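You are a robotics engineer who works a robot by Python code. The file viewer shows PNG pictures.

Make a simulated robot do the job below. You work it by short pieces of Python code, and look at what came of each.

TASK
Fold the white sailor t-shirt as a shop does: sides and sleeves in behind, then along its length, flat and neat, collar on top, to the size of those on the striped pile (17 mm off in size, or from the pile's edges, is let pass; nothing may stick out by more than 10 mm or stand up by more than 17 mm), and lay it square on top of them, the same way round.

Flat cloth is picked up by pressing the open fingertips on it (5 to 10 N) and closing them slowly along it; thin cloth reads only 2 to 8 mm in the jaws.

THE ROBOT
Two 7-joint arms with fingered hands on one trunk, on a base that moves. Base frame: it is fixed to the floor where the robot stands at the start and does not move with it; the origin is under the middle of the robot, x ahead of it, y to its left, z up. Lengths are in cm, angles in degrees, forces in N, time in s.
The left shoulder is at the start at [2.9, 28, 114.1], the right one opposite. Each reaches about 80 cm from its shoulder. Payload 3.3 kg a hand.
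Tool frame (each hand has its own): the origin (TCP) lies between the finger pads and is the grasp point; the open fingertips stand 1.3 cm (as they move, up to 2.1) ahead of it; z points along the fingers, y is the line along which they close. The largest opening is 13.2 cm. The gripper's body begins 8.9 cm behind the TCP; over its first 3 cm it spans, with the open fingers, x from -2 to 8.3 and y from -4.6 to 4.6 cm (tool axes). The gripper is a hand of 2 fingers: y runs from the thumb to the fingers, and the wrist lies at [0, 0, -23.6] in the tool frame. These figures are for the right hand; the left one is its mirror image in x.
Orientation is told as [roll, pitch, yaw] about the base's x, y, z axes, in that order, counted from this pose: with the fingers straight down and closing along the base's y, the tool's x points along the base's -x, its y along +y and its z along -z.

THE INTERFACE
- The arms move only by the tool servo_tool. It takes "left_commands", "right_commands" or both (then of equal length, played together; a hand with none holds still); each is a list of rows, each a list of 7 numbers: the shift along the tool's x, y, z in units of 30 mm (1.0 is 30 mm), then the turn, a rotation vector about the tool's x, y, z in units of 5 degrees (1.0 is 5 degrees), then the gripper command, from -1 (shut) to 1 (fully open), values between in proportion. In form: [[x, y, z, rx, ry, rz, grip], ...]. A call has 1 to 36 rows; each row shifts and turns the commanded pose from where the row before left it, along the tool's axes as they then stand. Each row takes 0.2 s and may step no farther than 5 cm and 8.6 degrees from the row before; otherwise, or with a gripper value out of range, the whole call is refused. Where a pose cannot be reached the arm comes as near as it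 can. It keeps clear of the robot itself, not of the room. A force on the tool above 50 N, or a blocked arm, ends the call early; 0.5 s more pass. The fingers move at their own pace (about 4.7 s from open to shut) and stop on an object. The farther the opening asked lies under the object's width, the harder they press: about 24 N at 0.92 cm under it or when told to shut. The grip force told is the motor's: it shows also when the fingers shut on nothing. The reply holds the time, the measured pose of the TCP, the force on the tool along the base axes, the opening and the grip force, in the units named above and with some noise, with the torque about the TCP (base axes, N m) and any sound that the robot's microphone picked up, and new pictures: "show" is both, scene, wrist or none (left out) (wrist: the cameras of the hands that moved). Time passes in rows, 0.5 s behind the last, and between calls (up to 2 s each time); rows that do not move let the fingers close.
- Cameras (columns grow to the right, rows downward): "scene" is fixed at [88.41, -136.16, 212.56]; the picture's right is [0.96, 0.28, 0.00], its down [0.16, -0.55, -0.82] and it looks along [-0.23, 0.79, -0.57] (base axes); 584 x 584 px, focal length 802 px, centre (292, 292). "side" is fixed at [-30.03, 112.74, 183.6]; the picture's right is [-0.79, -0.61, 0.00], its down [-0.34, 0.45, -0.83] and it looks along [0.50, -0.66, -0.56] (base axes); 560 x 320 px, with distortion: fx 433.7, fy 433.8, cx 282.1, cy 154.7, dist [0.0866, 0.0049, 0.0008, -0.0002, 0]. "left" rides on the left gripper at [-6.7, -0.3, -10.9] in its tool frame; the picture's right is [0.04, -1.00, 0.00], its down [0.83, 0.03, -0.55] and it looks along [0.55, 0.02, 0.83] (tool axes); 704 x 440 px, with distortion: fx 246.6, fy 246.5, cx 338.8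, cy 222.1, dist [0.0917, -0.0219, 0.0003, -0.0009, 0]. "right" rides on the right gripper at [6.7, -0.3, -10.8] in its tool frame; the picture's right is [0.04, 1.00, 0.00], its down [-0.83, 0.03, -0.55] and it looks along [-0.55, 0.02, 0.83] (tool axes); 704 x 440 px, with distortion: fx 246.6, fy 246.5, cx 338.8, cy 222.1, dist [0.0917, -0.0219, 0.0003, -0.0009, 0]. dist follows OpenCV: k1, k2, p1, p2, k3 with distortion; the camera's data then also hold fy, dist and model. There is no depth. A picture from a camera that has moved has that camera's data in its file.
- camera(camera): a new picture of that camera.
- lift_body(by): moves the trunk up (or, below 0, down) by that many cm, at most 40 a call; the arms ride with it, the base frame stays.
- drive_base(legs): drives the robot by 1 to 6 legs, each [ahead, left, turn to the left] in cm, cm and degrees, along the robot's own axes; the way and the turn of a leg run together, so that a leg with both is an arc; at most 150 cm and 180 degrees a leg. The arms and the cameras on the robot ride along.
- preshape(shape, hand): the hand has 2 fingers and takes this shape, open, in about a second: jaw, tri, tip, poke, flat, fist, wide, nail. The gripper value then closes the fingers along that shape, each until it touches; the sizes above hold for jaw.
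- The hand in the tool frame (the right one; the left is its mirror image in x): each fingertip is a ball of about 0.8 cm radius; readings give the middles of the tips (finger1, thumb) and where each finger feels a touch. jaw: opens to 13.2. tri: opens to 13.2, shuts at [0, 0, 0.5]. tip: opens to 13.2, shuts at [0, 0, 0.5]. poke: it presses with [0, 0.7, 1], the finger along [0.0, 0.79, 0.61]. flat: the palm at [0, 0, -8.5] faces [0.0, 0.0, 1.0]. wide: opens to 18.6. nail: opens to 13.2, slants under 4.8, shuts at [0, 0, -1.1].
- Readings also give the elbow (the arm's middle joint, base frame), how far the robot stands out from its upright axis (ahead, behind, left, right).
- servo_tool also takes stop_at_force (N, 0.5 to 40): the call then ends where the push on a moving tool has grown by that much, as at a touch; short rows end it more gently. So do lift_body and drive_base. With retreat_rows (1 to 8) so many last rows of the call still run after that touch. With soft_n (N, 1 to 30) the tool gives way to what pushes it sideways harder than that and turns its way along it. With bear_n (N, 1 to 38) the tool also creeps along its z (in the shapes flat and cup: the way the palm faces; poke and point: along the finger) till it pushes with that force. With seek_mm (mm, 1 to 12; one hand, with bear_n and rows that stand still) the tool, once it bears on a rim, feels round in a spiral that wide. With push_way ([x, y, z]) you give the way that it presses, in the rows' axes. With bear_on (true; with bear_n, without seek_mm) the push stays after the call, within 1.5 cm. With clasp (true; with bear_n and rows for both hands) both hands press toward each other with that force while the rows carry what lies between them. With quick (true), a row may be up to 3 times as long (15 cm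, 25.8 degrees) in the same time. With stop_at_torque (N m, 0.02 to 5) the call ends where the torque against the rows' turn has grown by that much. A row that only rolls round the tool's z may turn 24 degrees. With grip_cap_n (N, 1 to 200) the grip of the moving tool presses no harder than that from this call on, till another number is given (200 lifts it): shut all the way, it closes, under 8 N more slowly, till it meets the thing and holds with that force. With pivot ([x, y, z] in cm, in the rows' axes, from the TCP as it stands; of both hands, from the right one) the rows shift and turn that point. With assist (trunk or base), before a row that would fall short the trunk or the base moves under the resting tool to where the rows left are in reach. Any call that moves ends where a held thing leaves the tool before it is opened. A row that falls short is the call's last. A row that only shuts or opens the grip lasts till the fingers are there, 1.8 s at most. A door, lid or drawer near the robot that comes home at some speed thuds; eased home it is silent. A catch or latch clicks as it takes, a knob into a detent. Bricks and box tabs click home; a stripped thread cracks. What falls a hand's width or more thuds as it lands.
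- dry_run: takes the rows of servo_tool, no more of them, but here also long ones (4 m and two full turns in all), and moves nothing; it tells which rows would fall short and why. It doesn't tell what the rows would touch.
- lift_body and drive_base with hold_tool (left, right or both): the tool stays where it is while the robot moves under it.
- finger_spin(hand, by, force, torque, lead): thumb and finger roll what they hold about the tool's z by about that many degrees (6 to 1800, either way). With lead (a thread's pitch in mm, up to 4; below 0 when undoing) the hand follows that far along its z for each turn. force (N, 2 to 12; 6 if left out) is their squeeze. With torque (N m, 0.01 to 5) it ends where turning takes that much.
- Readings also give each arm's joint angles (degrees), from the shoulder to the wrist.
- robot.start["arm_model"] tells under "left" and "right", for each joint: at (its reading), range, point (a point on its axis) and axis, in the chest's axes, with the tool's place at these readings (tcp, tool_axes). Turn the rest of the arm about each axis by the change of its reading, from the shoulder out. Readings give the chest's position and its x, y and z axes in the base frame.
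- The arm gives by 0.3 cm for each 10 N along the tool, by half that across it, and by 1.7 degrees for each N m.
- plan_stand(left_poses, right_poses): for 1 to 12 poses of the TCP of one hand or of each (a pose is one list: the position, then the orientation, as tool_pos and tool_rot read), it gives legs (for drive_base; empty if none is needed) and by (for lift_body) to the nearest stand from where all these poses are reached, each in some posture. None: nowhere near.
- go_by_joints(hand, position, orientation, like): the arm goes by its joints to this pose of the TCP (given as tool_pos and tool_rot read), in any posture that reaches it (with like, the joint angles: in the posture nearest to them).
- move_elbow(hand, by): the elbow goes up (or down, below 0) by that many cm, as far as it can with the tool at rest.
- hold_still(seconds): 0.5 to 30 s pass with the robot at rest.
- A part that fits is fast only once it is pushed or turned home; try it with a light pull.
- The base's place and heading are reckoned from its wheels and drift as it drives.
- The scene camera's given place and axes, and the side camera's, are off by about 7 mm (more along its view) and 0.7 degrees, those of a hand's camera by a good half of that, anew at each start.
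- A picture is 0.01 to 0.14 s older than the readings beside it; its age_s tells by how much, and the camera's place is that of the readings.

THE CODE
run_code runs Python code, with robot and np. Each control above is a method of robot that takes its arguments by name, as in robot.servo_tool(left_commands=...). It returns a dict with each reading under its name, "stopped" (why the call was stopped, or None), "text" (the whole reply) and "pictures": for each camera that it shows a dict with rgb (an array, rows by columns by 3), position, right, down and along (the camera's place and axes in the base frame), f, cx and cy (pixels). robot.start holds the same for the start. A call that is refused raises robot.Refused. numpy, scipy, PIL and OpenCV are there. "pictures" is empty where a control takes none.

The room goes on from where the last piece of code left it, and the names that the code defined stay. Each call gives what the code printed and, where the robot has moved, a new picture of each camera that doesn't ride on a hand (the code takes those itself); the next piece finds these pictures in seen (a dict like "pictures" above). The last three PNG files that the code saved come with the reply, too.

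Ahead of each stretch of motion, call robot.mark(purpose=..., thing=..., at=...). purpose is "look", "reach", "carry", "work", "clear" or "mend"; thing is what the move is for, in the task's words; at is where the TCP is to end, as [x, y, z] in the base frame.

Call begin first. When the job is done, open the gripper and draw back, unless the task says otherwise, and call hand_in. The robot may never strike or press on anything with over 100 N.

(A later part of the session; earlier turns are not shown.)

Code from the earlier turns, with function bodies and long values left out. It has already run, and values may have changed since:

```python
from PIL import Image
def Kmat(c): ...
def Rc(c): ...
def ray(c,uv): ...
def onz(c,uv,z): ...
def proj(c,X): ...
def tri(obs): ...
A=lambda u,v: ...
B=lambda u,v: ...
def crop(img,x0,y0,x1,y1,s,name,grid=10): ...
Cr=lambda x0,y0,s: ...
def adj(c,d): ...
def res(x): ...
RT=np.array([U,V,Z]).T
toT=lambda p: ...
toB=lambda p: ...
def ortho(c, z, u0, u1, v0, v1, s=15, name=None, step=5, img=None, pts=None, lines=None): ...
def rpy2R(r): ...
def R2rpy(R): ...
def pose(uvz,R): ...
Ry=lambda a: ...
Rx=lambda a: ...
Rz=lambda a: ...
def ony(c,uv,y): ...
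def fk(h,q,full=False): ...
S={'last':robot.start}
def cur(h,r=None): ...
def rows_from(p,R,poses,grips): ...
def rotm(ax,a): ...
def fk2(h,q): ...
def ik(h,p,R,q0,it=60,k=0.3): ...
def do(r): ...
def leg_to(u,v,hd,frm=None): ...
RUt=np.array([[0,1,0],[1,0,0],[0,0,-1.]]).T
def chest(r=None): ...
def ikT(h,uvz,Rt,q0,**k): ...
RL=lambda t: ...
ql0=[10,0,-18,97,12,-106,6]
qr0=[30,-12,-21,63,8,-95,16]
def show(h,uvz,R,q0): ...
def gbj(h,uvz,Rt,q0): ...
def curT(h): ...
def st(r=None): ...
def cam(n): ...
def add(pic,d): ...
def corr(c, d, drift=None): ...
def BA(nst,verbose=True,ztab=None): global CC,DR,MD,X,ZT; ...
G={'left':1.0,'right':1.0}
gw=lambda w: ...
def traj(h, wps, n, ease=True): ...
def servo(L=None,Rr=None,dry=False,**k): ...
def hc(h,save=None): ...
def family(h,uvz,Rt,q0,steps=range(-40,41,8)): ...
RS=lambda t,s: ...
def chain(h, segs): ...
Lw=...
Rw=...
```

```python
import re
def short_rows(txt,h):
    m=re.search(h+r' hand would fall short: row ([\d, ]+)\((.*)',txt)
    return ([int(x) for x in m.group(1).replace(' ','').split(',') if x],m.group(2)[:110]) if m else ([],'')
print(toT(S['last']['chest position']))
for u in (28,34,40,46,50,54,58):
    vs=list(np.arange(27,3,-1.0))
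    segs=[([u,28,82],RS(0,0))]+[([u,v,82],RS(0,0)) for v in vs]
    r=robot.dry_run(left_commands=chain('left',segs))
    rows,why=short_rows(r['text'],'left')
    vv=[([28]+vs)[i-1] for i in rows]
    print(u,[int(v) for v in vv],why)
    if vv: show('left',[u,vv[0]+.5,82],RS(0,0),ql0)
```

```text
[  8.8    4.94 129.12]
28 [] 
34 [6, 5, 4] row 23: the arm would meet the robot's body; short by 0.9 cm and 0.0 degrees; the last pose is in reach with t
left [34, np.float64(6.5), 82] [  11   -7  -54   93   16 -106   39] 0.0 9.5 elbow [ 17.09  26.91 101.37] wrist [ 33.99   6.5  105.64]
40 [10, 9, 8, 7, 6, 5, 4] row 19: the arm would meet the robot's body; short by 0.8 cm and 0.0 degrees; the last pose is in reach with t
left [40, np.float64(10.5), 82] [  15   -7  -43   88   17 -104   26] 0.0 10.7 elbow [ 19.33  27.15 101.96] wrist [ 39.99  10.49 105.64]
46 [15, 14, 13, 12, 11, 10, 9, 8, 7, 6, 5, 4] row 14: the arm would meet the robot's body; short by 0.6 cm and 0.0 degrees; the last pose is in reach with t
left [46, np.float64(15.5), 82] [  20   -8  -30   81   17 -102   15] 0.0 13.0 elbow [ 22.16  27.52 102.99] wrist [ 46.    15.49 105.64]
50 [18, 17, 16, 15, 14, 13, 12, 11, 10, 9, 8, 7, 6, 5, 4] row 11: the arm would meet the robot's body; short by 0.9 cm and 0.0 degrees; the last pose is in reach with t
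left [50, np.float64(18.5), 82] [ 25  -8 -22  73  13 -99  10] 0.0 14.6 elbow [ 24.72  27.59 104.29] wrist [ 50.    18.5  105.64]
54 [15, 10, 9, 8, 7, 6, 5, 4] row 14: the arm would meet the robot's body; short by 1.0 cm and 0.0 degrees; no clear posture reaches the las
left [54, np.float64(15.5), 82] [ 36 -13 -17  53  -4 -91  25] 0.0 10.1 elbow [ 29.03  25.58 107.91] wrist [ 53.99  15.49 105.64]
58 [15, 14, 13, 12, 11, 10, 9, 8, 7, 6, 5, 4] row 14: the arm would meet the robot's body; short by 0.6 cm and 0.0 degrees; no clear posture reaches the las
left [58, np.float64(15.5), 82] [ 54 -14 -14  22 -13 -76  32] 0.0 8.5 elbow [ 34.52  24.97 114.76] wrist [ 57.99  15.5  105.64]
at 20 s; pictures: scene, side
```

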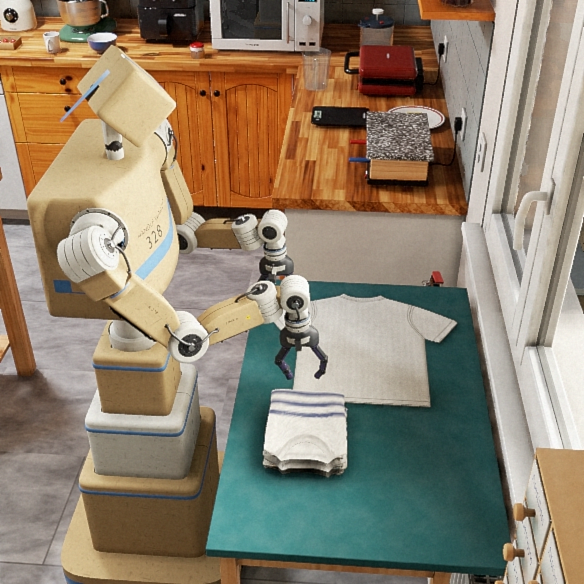

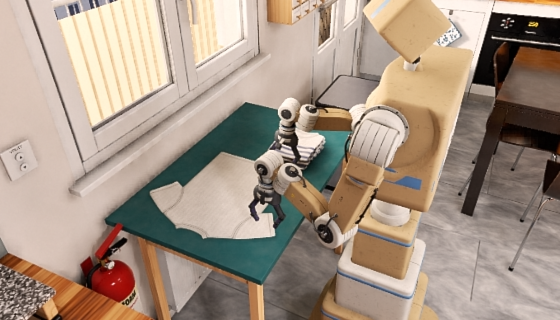

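```python
robot.mark(purpose='reach',thing='near sleeve and hem corner of the white sailor t-shirt',at=[float(x) for x in toB([52.25,-6.1,81.8])])
r=do(robot.drive_base(legs=[[0.5,5.5,0]],hold_tool='both'));st();print(toT(r['chest position']),r['robot x, y, heading'])
Lw=[([43.6,25.1,81.8],RS(2,0)),([38,26.5,84],RS(2,0)),([30,28,85],RS(8,0)),([34,28,89],RS(18,0)),([41,28,92],RS(22,0)),([47,28,88],RS(12,0)),([54,28,83],RS(0,0)),([58,28,83],RS(0,0))]
Rw=[([52.25,-6.1,81.8],RS(2,0)),([46,-4.7,83],RS(2,0)),([37,-3.1,83],RS(2,0)),([38,-3.1,84],RS(5,0)),([41,-3.1,85],RS(8,0)),([43,-3.1,84],RS(4,0)),([45,-3.1,83],RS(0,0)),([49,-3.1,83],RS(0,0))]
r=servo(chain('left',Lw),chain('right',Rw),dry=True)
cl=hc('left');cr=hc('right')
i1=ortho(cl,80.55,36,56,14,38,30,step=2);i2=ortho(cr,80.55,44,64,-20,4,30,step=2)
Image.fromarray(np.hstack([i1,i2])).save('a.png')
```

```text
t 21.3 stopped None
left [43.79 25.23 85.02] z-axis [ 0.07 -0.   -1.  ] y [1.   0.   0.07] F [-0.35 -1.77  2.1 ] w 5.04 gf 0.0 q [12.0, 0.3, -30.4, 102.5, 12.9, -109.2, 17.6] tips [[0.03, 3.33, 0.52], [-0.01, -3.4, 0.53]]
right [52.32 -5.72 86.1 ] z-axis [ 0.09 -0.   -1.  ] y [1.   0.01 0.09] F [0.04 0.2  0.3 ] w 5.04 gf 0.0 q [25.4, -2.6, -26.4, 84.6, 25.5, -104.7, 1.0] tips [[-0.02, 3.21, 0.44], [0.0, -3.39, 0.6]]
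[  9.33  10.5  129.12] [6.33, 11.97, 12.0]
left hand would fall short: row 4 (row 4: the arm would meet the robot's body; short by 1.9 cm and 3.0 degrees; another posture of the arm reaches the last pose; with assist the robot looks for a place from which the rows are in reach)
left fingertips at the last pose, as now bent (base frame): [[54.6, 39.4, 82.5], [48.0, 38.1, 82.5]]
right fingertips at the last pose, as now bent (base frame): [[51.9, 7.2, 82.5], [45.3, 5.8, 82.5]]
at 21 s; pictures: scene, side, a.png
```

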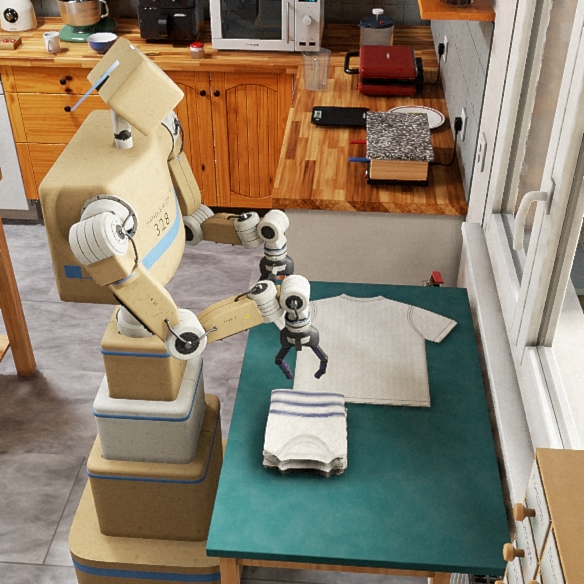

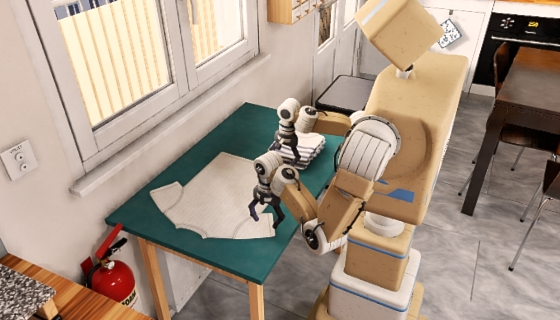

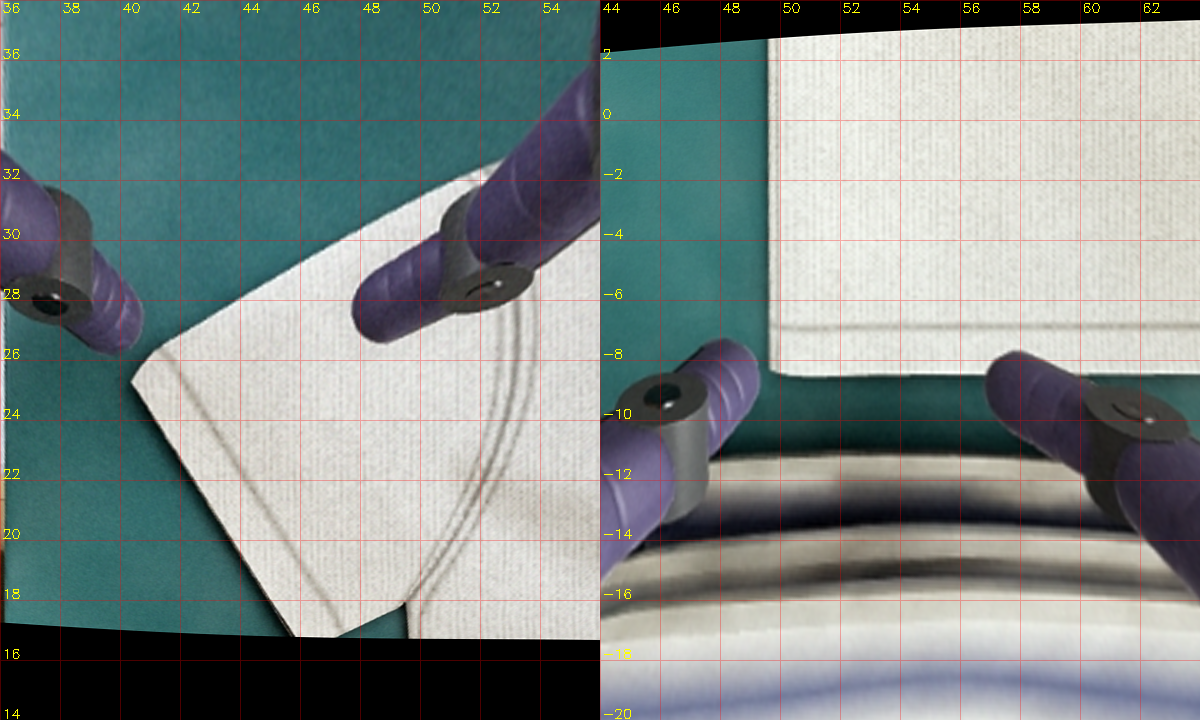

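```python
L=traj('left',[(1,[43.65,24.9,82.2],RS(1,0),gw(3))],9)
Rr=traj('right',[(1,[52.35,-6.1,82.2],RS(1,0),gw(3))],9)
def ok(L=None,Rr=None):
    a={}
    if L is not None:a['left_commands']=L
    if Rr is not None:a['right_commands']=Rr
    t=robot.dry_run(**a)['text']
    if 'fall short' in t: print(t);return False
    return True
still=lambda g,n:[[0,0,0,0,0,0,float(g)] for _ in range(n)]
if ok(L,Rr):
    r=servo(L,Rr)
    r=servo(still(gw(3),6),still(gw(3),6),bear_n=7);print(r['text'])
    cl=hc('left','a.png');cr=hc('right','b.png')
```

```text
t 23.5 stopped None
left [43.63 24.8  82.23] z-axis [ 0.02 -0.   -1.  ] y [1.   0.   0.02] F [-0.59 -1.41  2.3 ] w 3.09 gf 0.2 q [11.9, -1.8, -28.7, 95.3, 12.9, -105.5, 15.9] tips [[-0.02, 2.17, 0.44], [0.0, -2.39, 0.53]]
right [52.3  -6.23 82.16] z-axis [ 0.01  0.   -1.  ] y [ 1.   -0.    0.01] F [0.35 0.24 0.  ] w 3.0 gf 0.1 q [26.5, -6.1, -20.9, 72.7, 23.8, -98.9, -1.6] tips [[-0.08, 2.11, 0.45], [-0.03, -2.3, 0.39]]
t 25.2 stopped None
left [43.63 24.78 81.71] z-axis [ 0.02 -0.   -1.  ] y [1.   0.   0.02] F [-0.74 -1.69  2.6 ] w 3.0 gf 0.1 q [11.7, -2.0, -28.5, 94.2, 12.8, -104.3, 15.7] tips [[-0.02, 2.17, 0.44], [0.0, -2.39, 0.53]]
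right [52.37 -6.22 81.52] z-axis [ 0.02  0.   -1.  ] y [ 1.   -0.    0.02] F [ 0.06 -0.73  6.9 ] w 3.03 gf 0.1 q [26.4, -6.5, -20.2, 71.2, 23.4, -97.3, -1.9] tips [[-0.02, 2.33, 0.58], [-0.07, -2.28, 0.48]]
left_mean force [-0.26, -1.8, 2.41]
right_mean force [0.07, -0.56, 3.96]
t: 25.2
left_tool_pos: [37.93, 32.85, 81.71]
left_tool_rot: [1.1, -0.1, -78.7]
left_force: [-0.4, -1.8, 2.6]
left_mean force: [-0.26, -1.8, 2.41]
left_ft_torque: [0.3, 0.0, 0.05]
left_width: 3.0
left_grip_force: 0.1
left_shape: jaw
left_fingertips: [[-0.02, 2.17, 0.44], [0.0, -2.39, 0.53]]
left_joint angles: [11.7, -2.0, -28.5, 94.2, 12.8, -104.3, 15.7]
left_elbow: [11.5, 39.1, 101.2]
right_tool_pos: [52.57, 4.16, 81.52]
right_tool_rot: [1.0, 0.1, -78.7]
right_force: [0.2, -0.7, 6.9]
right_mean force: [0.07, -0.56, 3.96]
right_ft_torque: [-0.15, 0.02, -0.22]
right_width: 3.03
right_grip_force: 0.1
right_shape: jaw
right_fingertips: [[-0.02, 2.33, 0.58], [-0.07, -2.28, 0.48]]
right_joint angles: [26.4, -6.5, -20.2, 71.2, 23.4, -97.3, -1.9]
right_elbow: [28.2, -7.9, 104.4]
left joints allow a turn about the tool's z of: [110.0, -200.0]
right joints allow a turn about the tool's z of: [60.0, -340.0]
trunk travel left (down, up): [-57.3, 18.8]
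robot x, y, heading: [6.33, 11.95, 12.0]
stands out: [50.0, 28.0, 34.0, 34.0]
chest position: [7.03, 11.99, 129.12]
chest axes: [[0.9793, 0.202, -0.0101], [-0.202, 0.9794, -0.0001], [0.0099, 0.0022, 0.9999]]
at 25 s; pictures: scene, side, a.png, b.png
```

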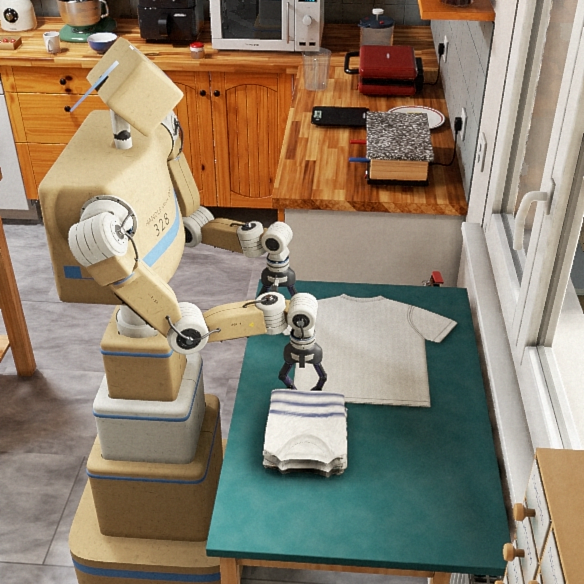

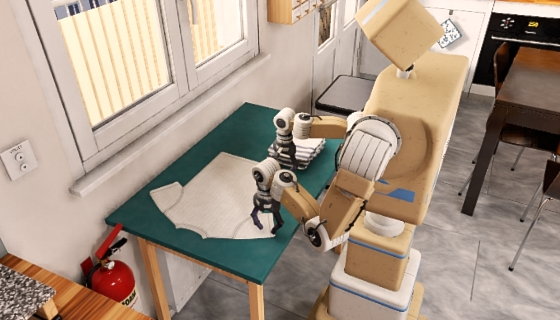

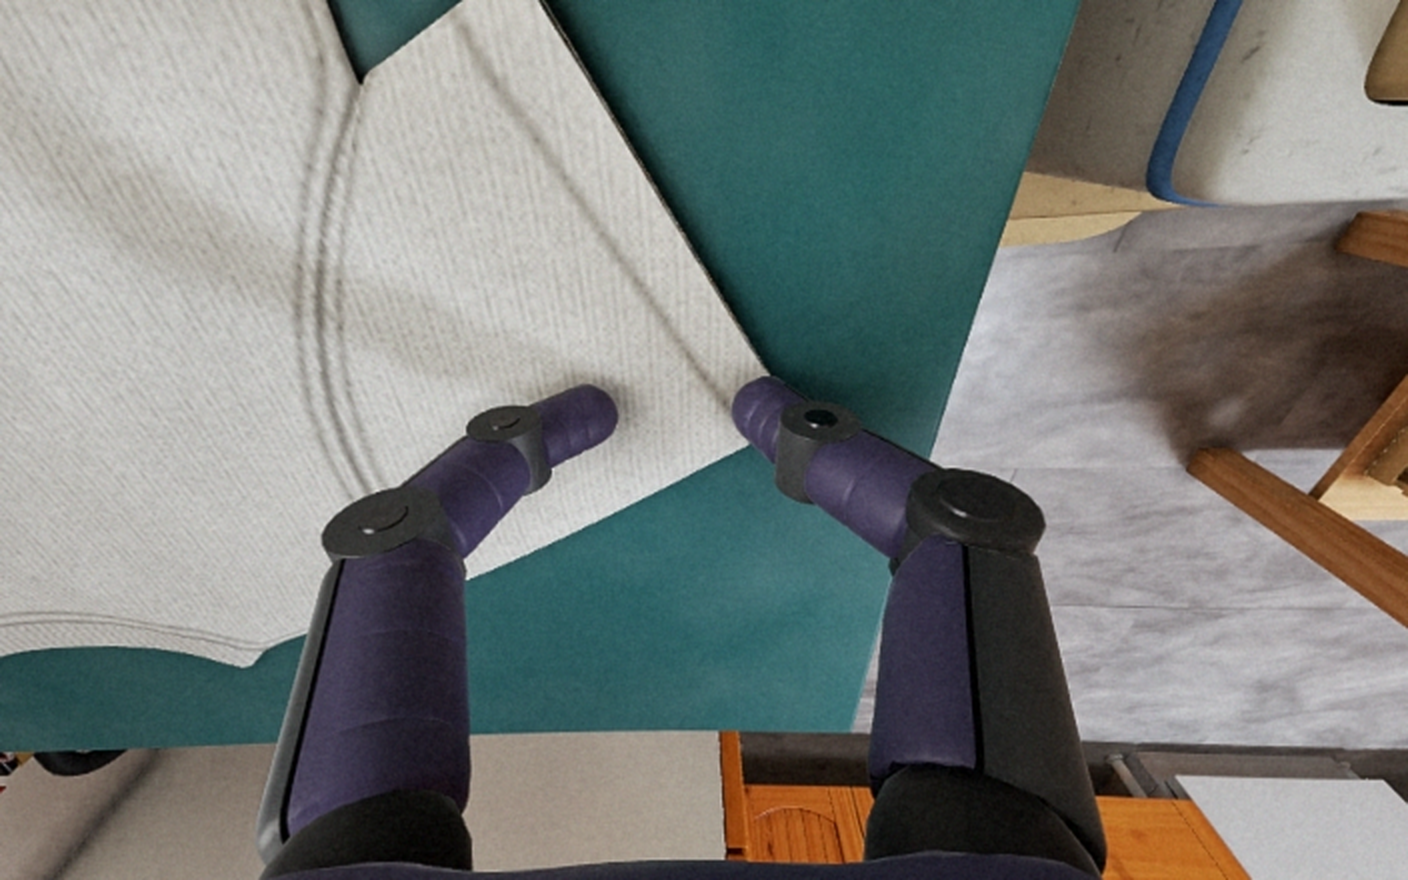

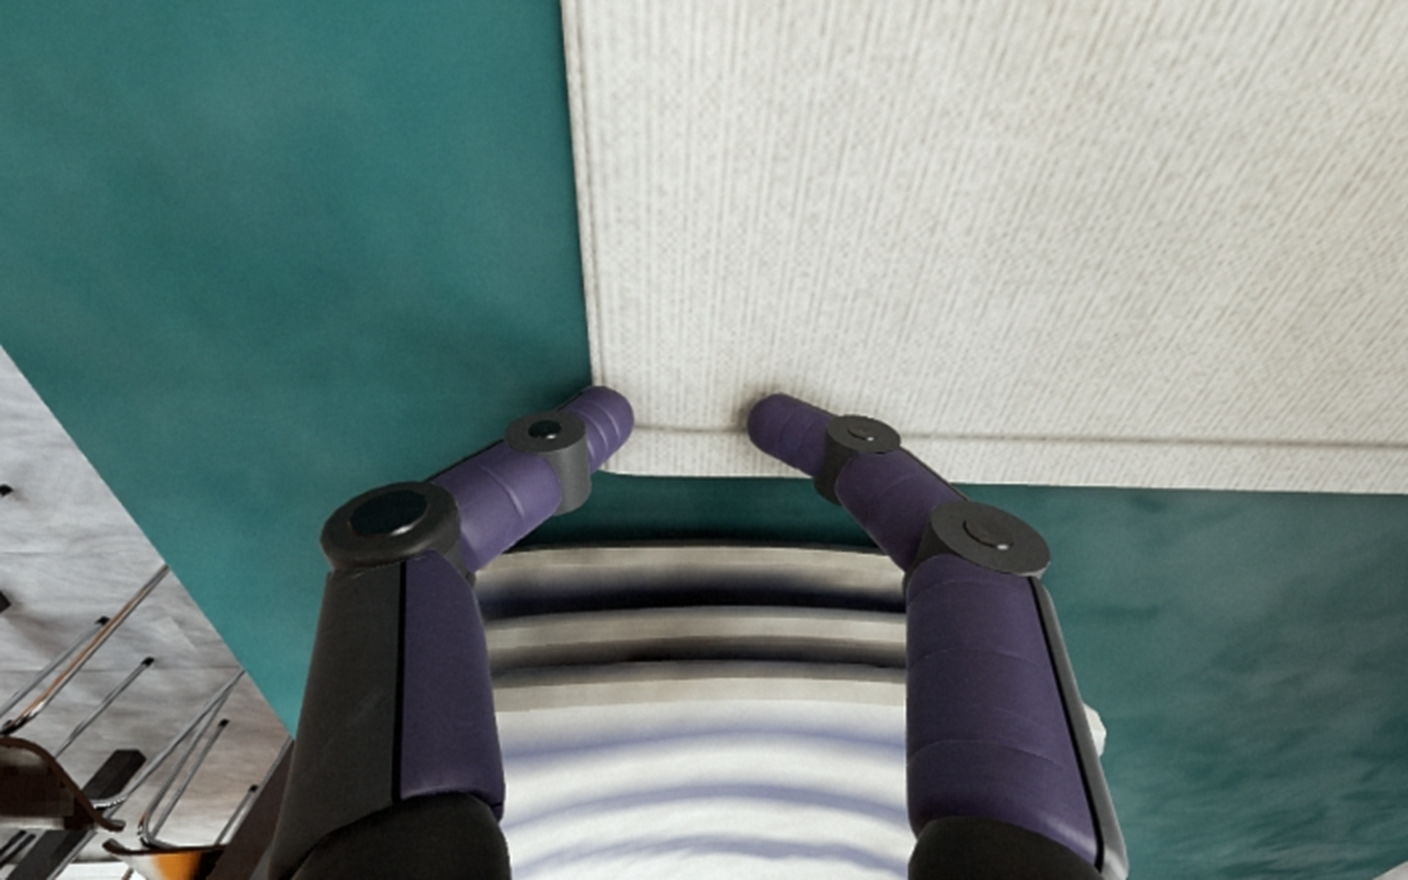

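```python
def closing(w0,pre=5,post=4):
    rows=still(gw(w0),pre);w=w0
    while w-0.36>1.2:
        w-=0.36;rows+=still(gw(w),2)
    return rows+still(-1,post)
robot.mark(purpose='work',thing='near side and sleeve of the white sailor t-shirt',at=[float(x) for x in toB([43.6,24.8,81.5])])
rows=closing(3.0)
r=servo(rows,rows,bear_n=8.5)
cl=hc('left','a.png');cr=hc('right','b.png')
```

```text
t 31.8 stopped None
left [43.65 24.77 81.6 ] z-axis [ 0.02 -0.   -1.  ] y [1.   0.   0.02] F [-0.43 -2.16  9.  ] w 0.0 gf 24.3 q [11.7, -2.0, -28.5, 94.0, 12.8, -104.0, 15.7] tips [[0.01, 0.57, 0.56], [-0.05, -0.29, 0.46]]
right [52.4  -6.15 81.3 ] z-axis [ 0.02  0.   -1.  ] y [ 1.   -0.    0.02] F [-0.35  1.29  8.3 ] w 1.08 gf 23.8 q [26.4, -6.7, -19.9, 70.7, 23.3, -96.6, -2.0] tips [[-0.02, 0.66, 0.23], [0.02, -0.95, 0.29]]
left_mean force [-0.45, -1.5, 8.18]
right_mean force [-0.76, -0.64, 8.07]
at 32 s; pictures: scene, side, a.png, b.png
```

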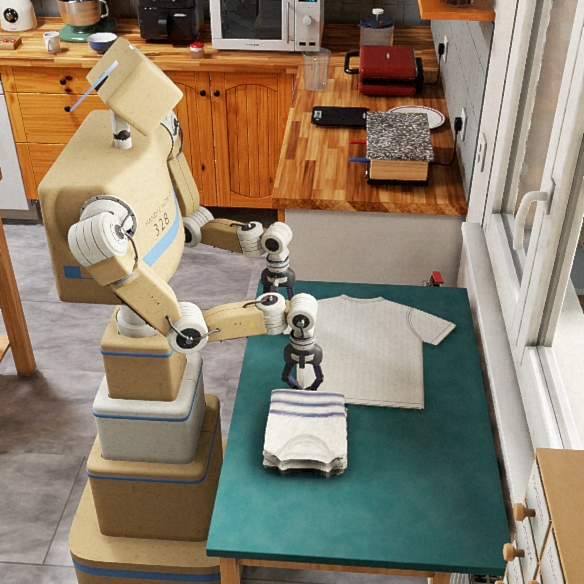

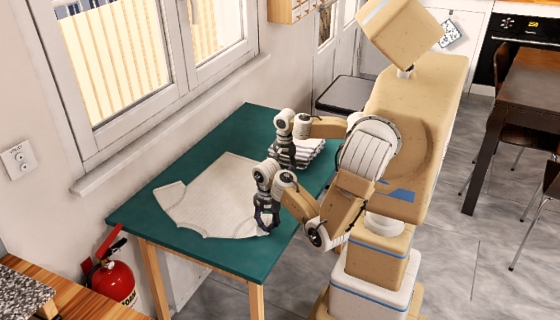

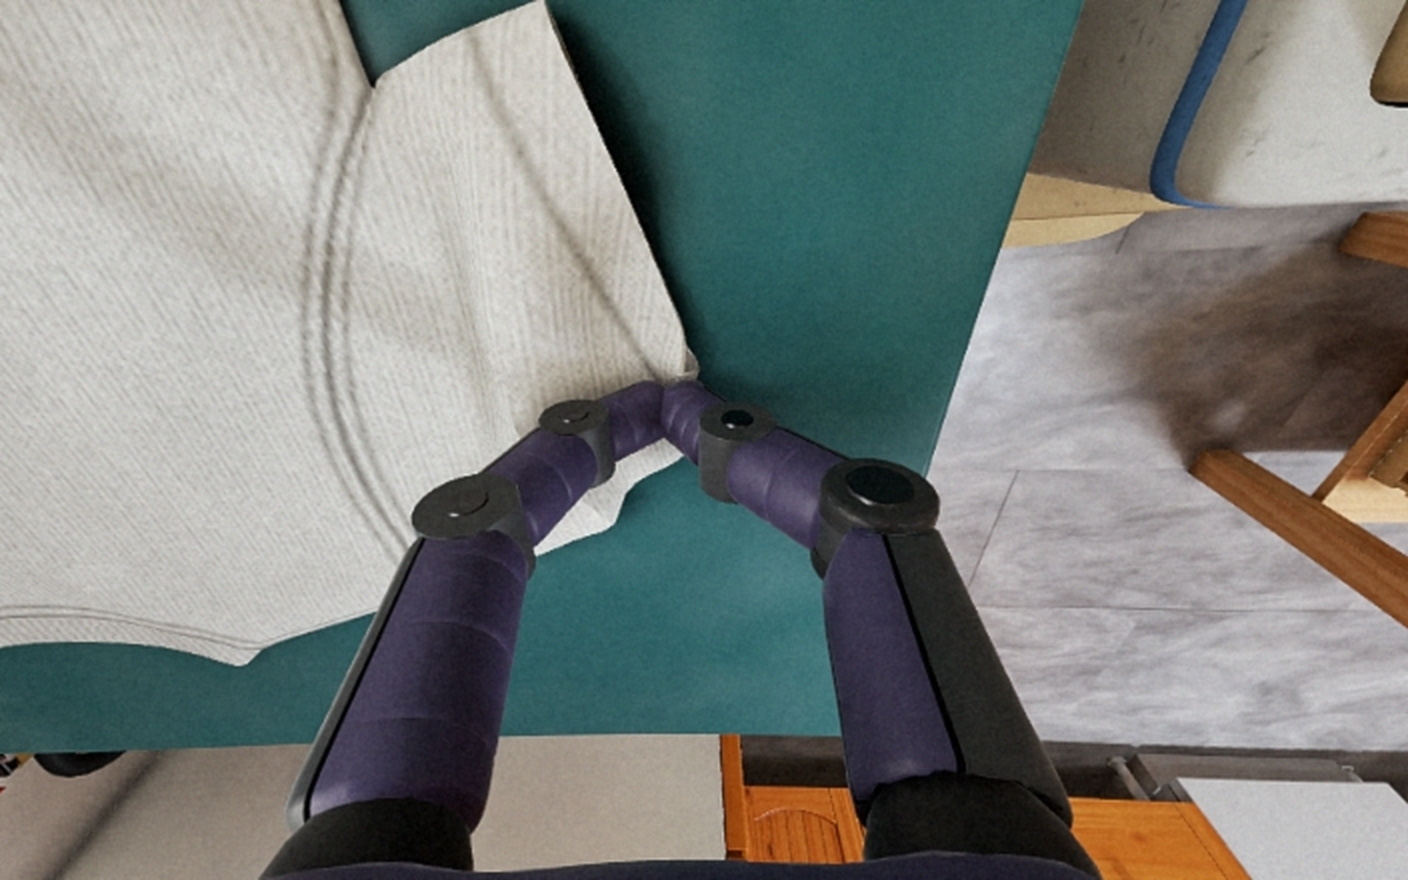

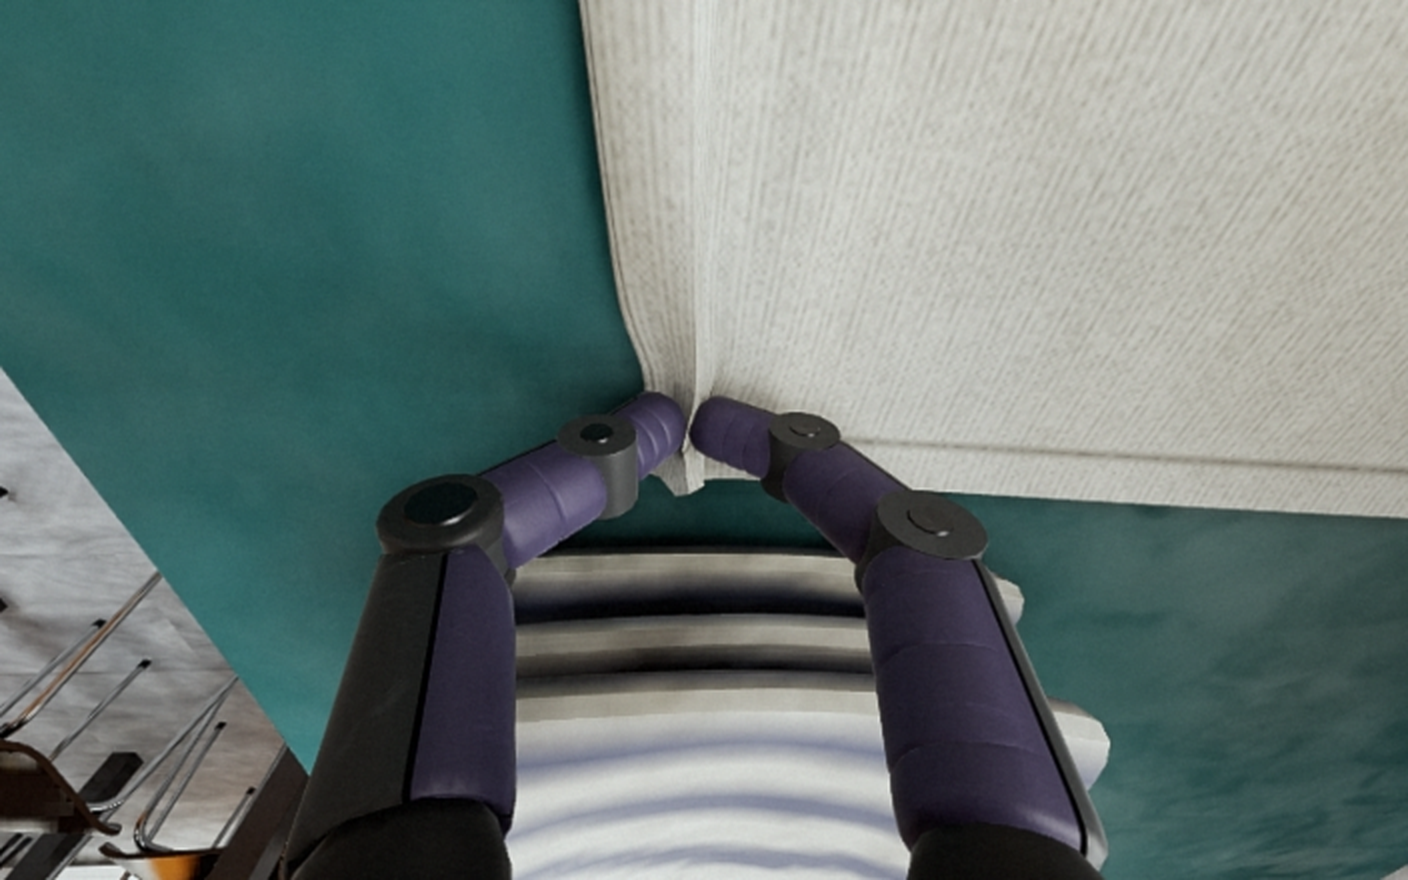

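```python
print(toT(r['left_ft_torque']),toT(r['right_ft_torque']))
robot.mark(purpose='mend',thing='near sleeve of the white sailor t-shirt',at=[float(x) for x in toB([43.7,24.8,81.5])])
rows=still(gw(1.5),3)+still(gw(2.2),2)+still(gw(2.9),2)+still(gw(3.5),3)
r=servo(rows,None,bear_n=7);print(toT(r['left_ft_torque']))
cl=hc('left','a.png')
```

```text
[ 0.3  -0.07  0.05] [-0.09 -0.04 -0.23]
t 35.7 stopped None
left [43.65 24.81 81.48] z-axis [ 0.02 -0.   -1.  ] y [1.   0.   0.02] F [-0.74 -1.69  2.6 ] w 2.58 gf 4.2 q [11.7, -2.1, -28.4, 93.7, 12.8, -103.9, 15.6] tips [[-0.01, 1.13, 0.04], [0.04, -1.66, 0.23]]
right [52.4  -6.15 81.3 ] z-axis [ 0.02  0.   -1.  ] y [ 1.   -0.    0.02] F [-0.78  0.67  8.7 ] w 1.08 gf 23.8 q [26.3, -6.7, -19.9, 70.7, 23.3, -96.6, -2.0] tips [[-0.02, 0.66, 0.23], [0.02, -0.95, 0.29]]
left_mean force [0.59, -1.63, 6.12]
right_mean force [-0.65, 0.89, 8.64]
[ 0.29 -0.07  0.05]
at 36 s; pictures: scene, side, a.png
```

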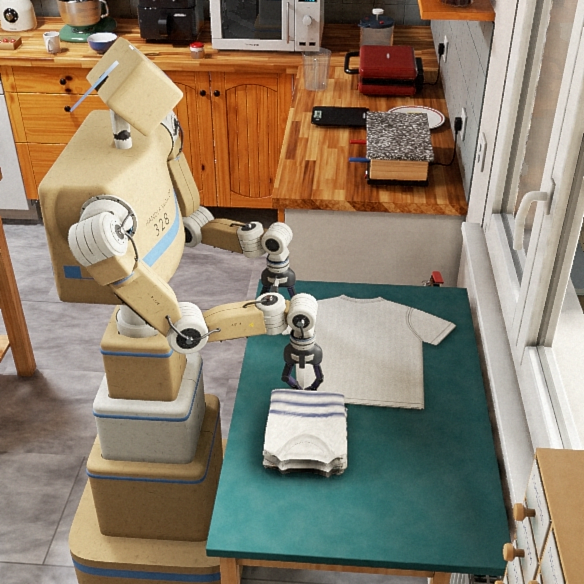

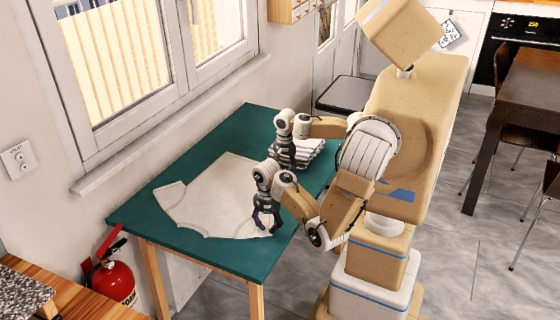

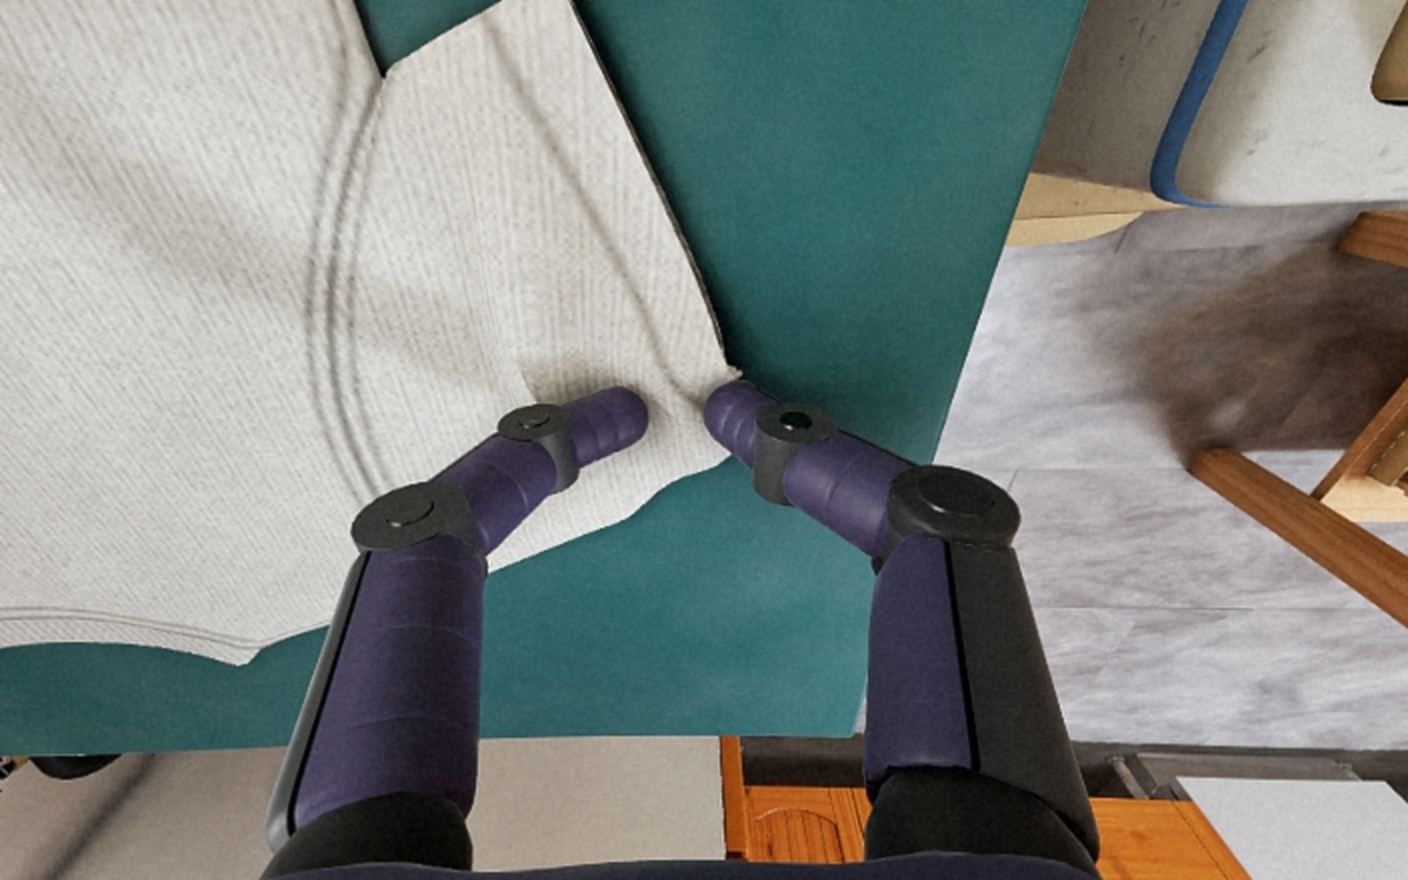

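```python
L=traj('left',[(1,[44.2,24.7,82.5],RS(-1,0),gw(3.5))],4)+still(gw(3.5),2)
r=servo(L,None);print(toT(r['left_ft_torque']))
cl=hc('left','a.png');_=ortho(cl,80.5,36,56,14,38,40,'b.png',step=2)
```

```text
t 37.5 stopped None
left [44.2  24.73 82.54] z-axis [-0.02  0.   -1.  ] y [ 1.    0.   -0.02] F [-0.51 -1.53  2.2 ] w 3.57 gf 0.0 q [14.4, -3.3, -27.3, 92.0, 12.6, -107.2, 15.0] tips [[0.05, 2.51, 0.49], [0.02, -2.66, 0.38]]
right [52.39 -6.15 81.3 ] z-axis [ 0.02  0.   -1.  ] y [ 1.   -0.    0.02] F [-0.76  0.76  8.5 ] w 1.11 gf 23.7 q [26.3, -6.7, -20.0, 70.8, 23.3, -96.6, -2.0] tips [[-0.02, 0.66, 0.23], [0.02, -0.95, 0.29]]
left_mean force [-0.31, -1.75, 2.25]
right_mean force [-0.93, 0.76, 8.65]
[ 0.26 -0.03  0.04]
at 38 s; pictures: scene, side, a.png, b.png
```

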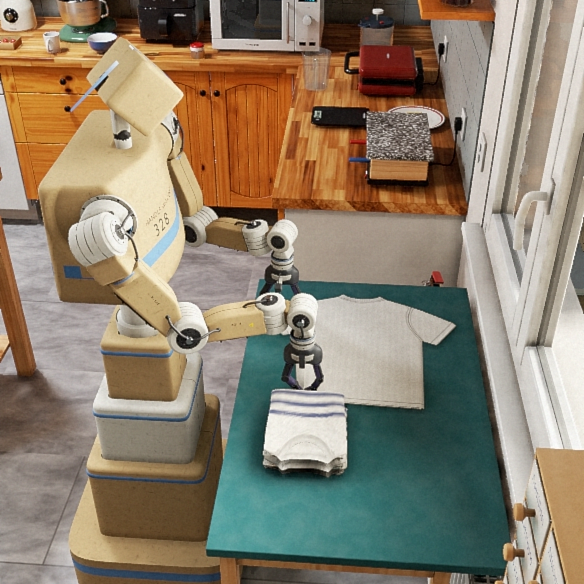

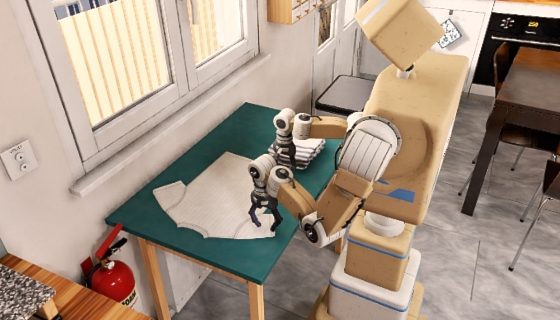

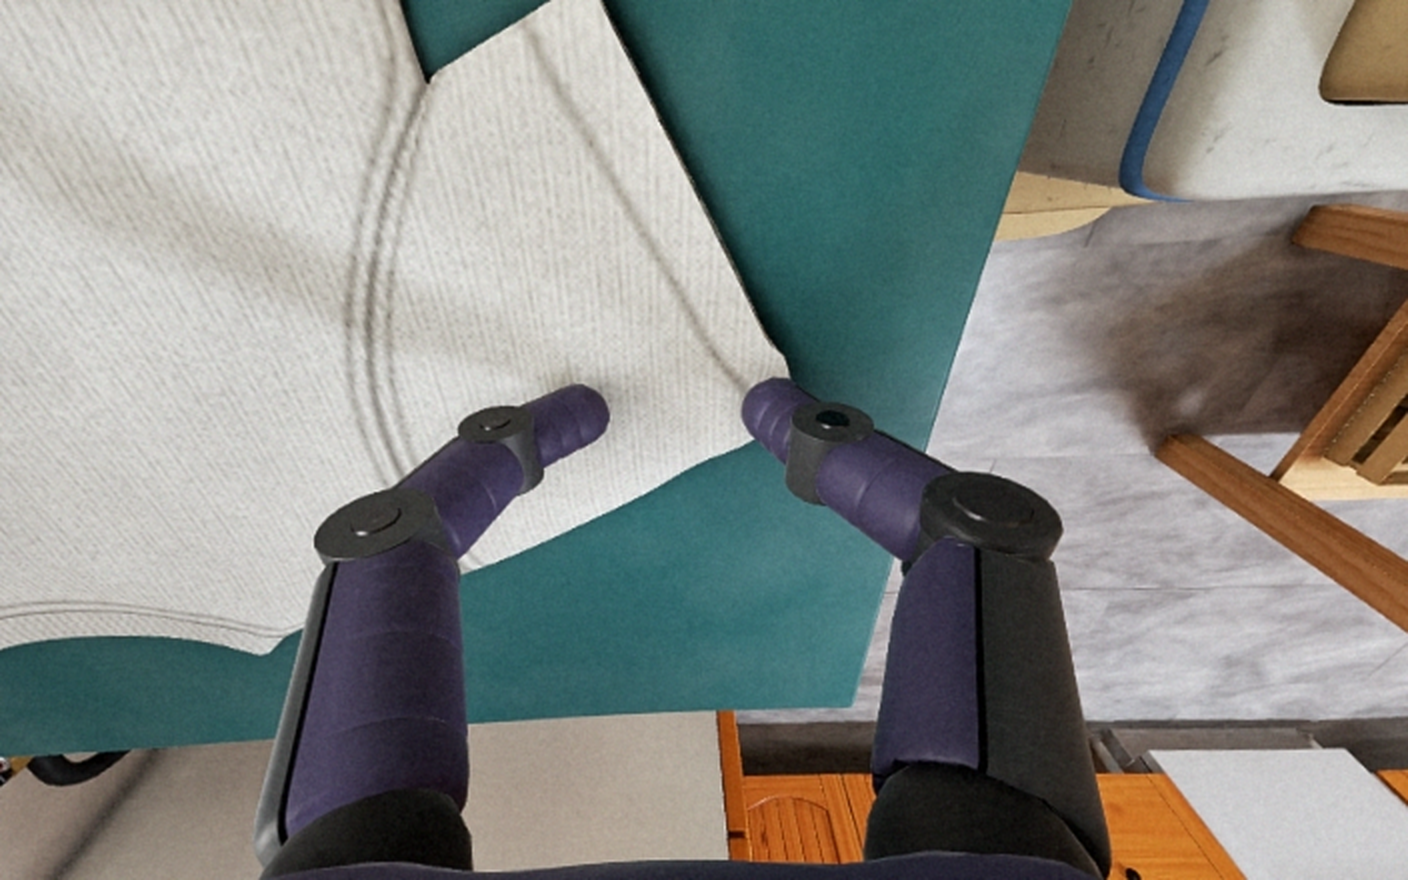

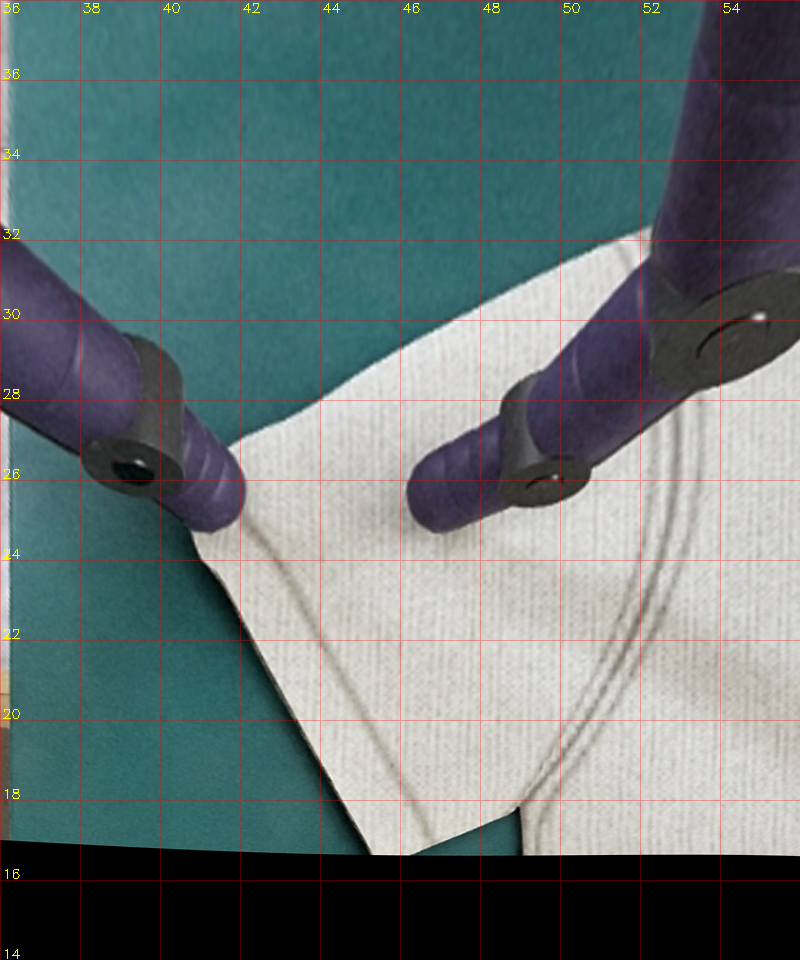

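```python
L=traj('left',[(1,[44.4,24.9,81.75],RS(0,0),gw(3.5))],3)
r=servo(L,None)
r=servo(still(gw(3.5),8),None,bear_n=10);print(toT(r['left_ft_torque']))
```

```text
t 38.6 stopped None
left [44.4  24.91 81.74] z-axis [-0. -0. -1.] y [ 1. -0. -0.] F [-0.39 -1.96  2.3 ] w 3.6 gf 0.1 q [13.5, -3.1, -26.9, 91.5, 12.5, -104.7, 14.5] tips [[0.05, 2.51, 0.49], [0.02, -2.66, 0.38]]
right [52.39 -6.15 81.3 ] z-axis [ 0.02  0.   -1.  ] y [ 1.   -0.    0.02] F [-0.69  0.65  8.6 ] w 1.11 gf 23.5 q [26.3, -6.7, -19.9, 70.8, 23.3, -96.6, -2.0] tips [[-0.02, 0.66, 0.23], [0.02, -0.95, 0.29]]
t 40.3 stopped None
left [44.38 24.88 81.55] z-axis [-0. -0. -1.] y [ 1. -0. -0.] F [-1.51 -1.43 11.1 ] w 3.36 gf 0.1 q [13.5, -3.2, -26.8, 90.9, 12.5, -104.3, 14.4] tips [[0.05, 2.51, 0.49], [-0.02, -2.55, 0.45]]
right [52.39 -6.15 81.3 ] z-axis [ 0.02  0.   -1.  ] y [ 1.   -0.    0.02] F [-0.06  1.24  8.7 ] w 1.11 gf 23.5 q [26.4, -6.7, -19.9, 70.6, 23.3, -96.5, -2.0] tips [[-0.02, 0.66, 0.23], [0.02, -0.95, 0.29]]
left_mean force [-0.75, -1.5, 8.22]
right_mean force [-0.57, 1.05, 8.49]
[0.29 0.01 0.04]
at 40 s; pictures: scene, side
```

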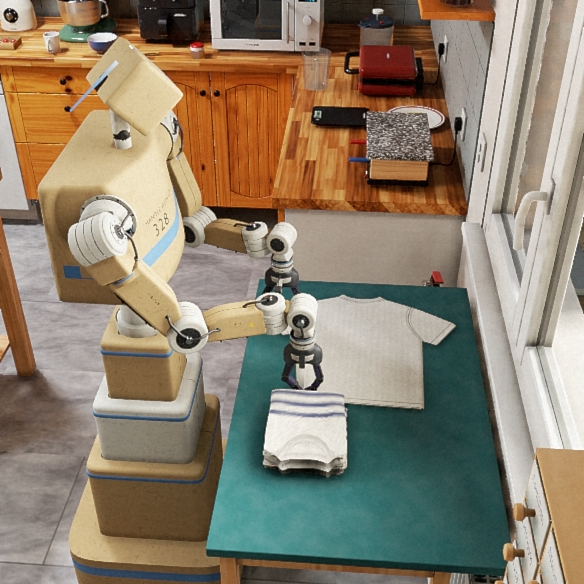

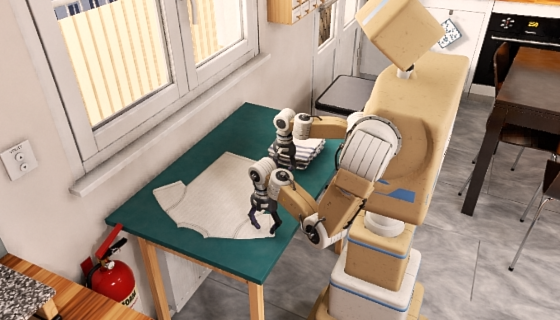

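```python
r=servo(closing(3.5,pre=1,post=3),None,bear_n=11);print(toT(r['left_ft_torque']))
cl=hc('left','a.png')
```

```text
t 45.1 stopped None
left [44.4  24.84 81.26] z-axis [ 0. -0. -1.] y [1. 0. 0.] F [-1.43 -1.55 11.3 ] w 1.08 gf 23.6 q [13.4, -3.3, -26.8, 90.4, 12.5, -103.6, 14.4] tips [[0.09, 0.68, 0.27], [-0.04, -0.89, 0.2]]
right [52.38 -6.15 81.3 ] z-axis [ 0.02  0.   -1.  ] y [ 1.   -0.    0.02] F [-0.2   1.57  8.2 ] w 1.11 gf 23.6 q [26.4, -6.7, -19.9, 70.6, 23.3, -96.5, -2.0] tips [[-0.02, 0.66, 0.23], [0.02, -0.95, 0.29]]
left_mean force [-1.02, -1.71, 10.28]
right_mean force [-0.6, 1.08, 8.34]
[0.3  0.06 0.05]
at 45 s; pictures: scene, side, a.png
```

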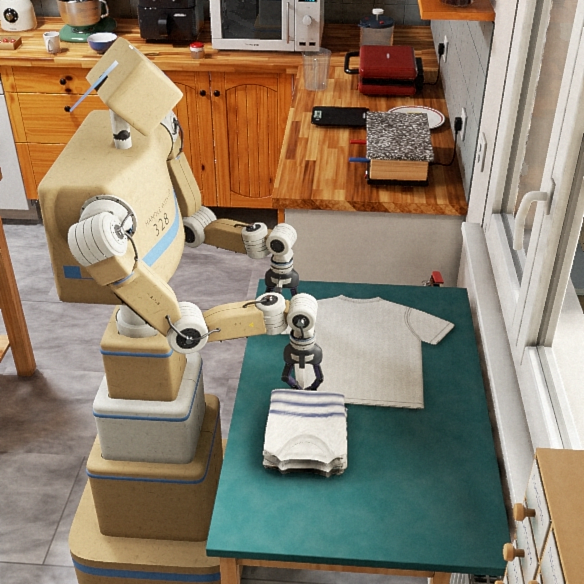

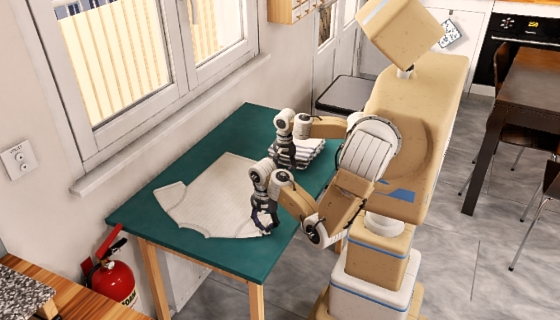

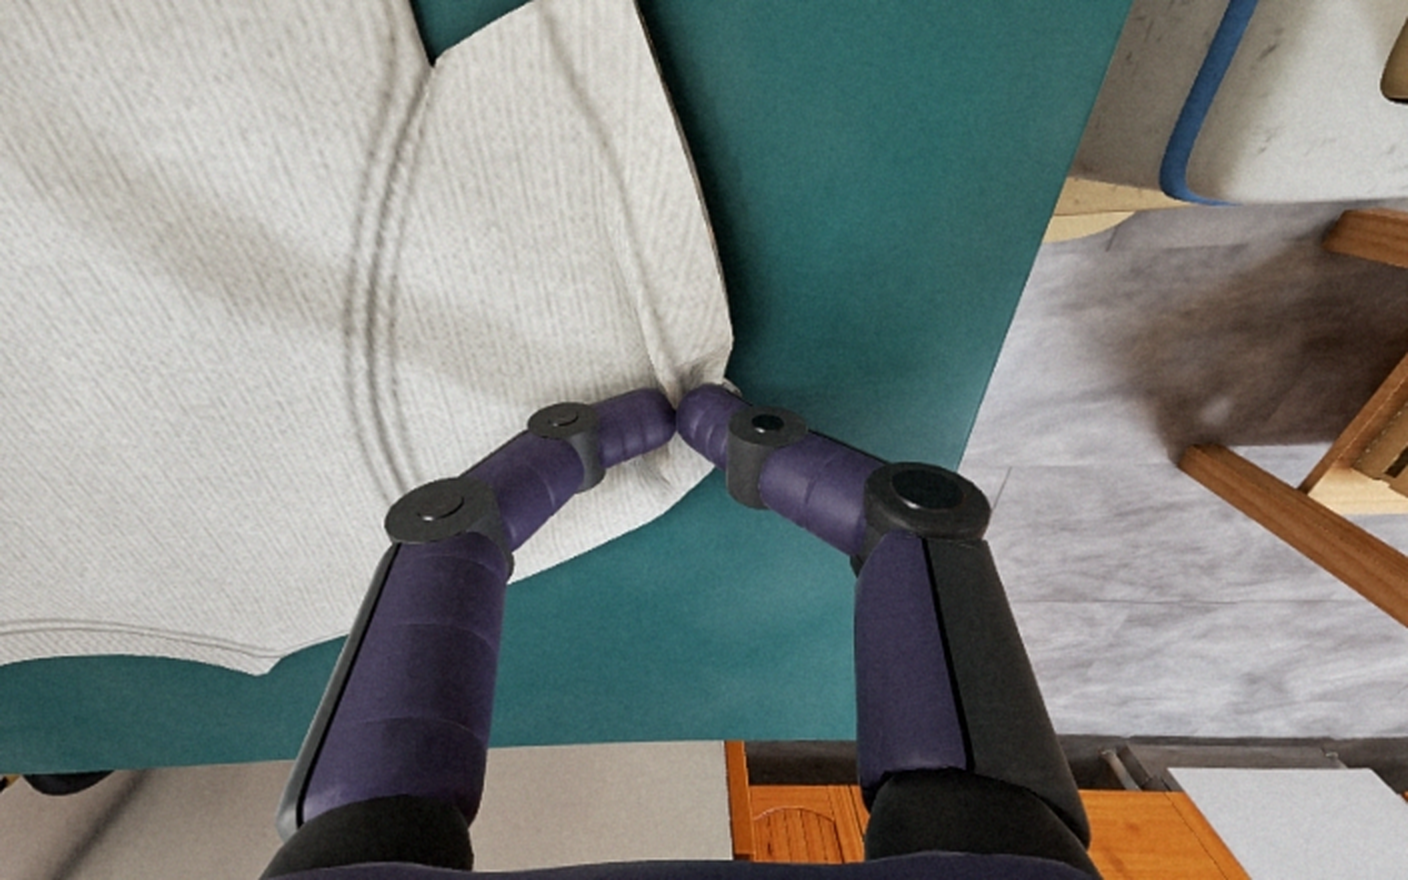

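```python
def fixed(n,k=1):
    cs=[cam(n) for _ in range(k)]
    c=dict(cs[0]);c['rgb']=np.mean([x['rgb'] for x in cs],0).astype(np.uint8)
    return corr(c,MD[n])
def both(name='a.png',z=80.5,box=(30,97,-15,45),s=13,k=2):
    a=fixed('scene',k);b=fixed('side',k)
    Image.fromarray(np.hstack([ortho(a,z,*box,s),ortho(b,z,*box,s)])).save(name);return a,b
a,b=both()
```

```text
at 45 s; pictures: a.png
```

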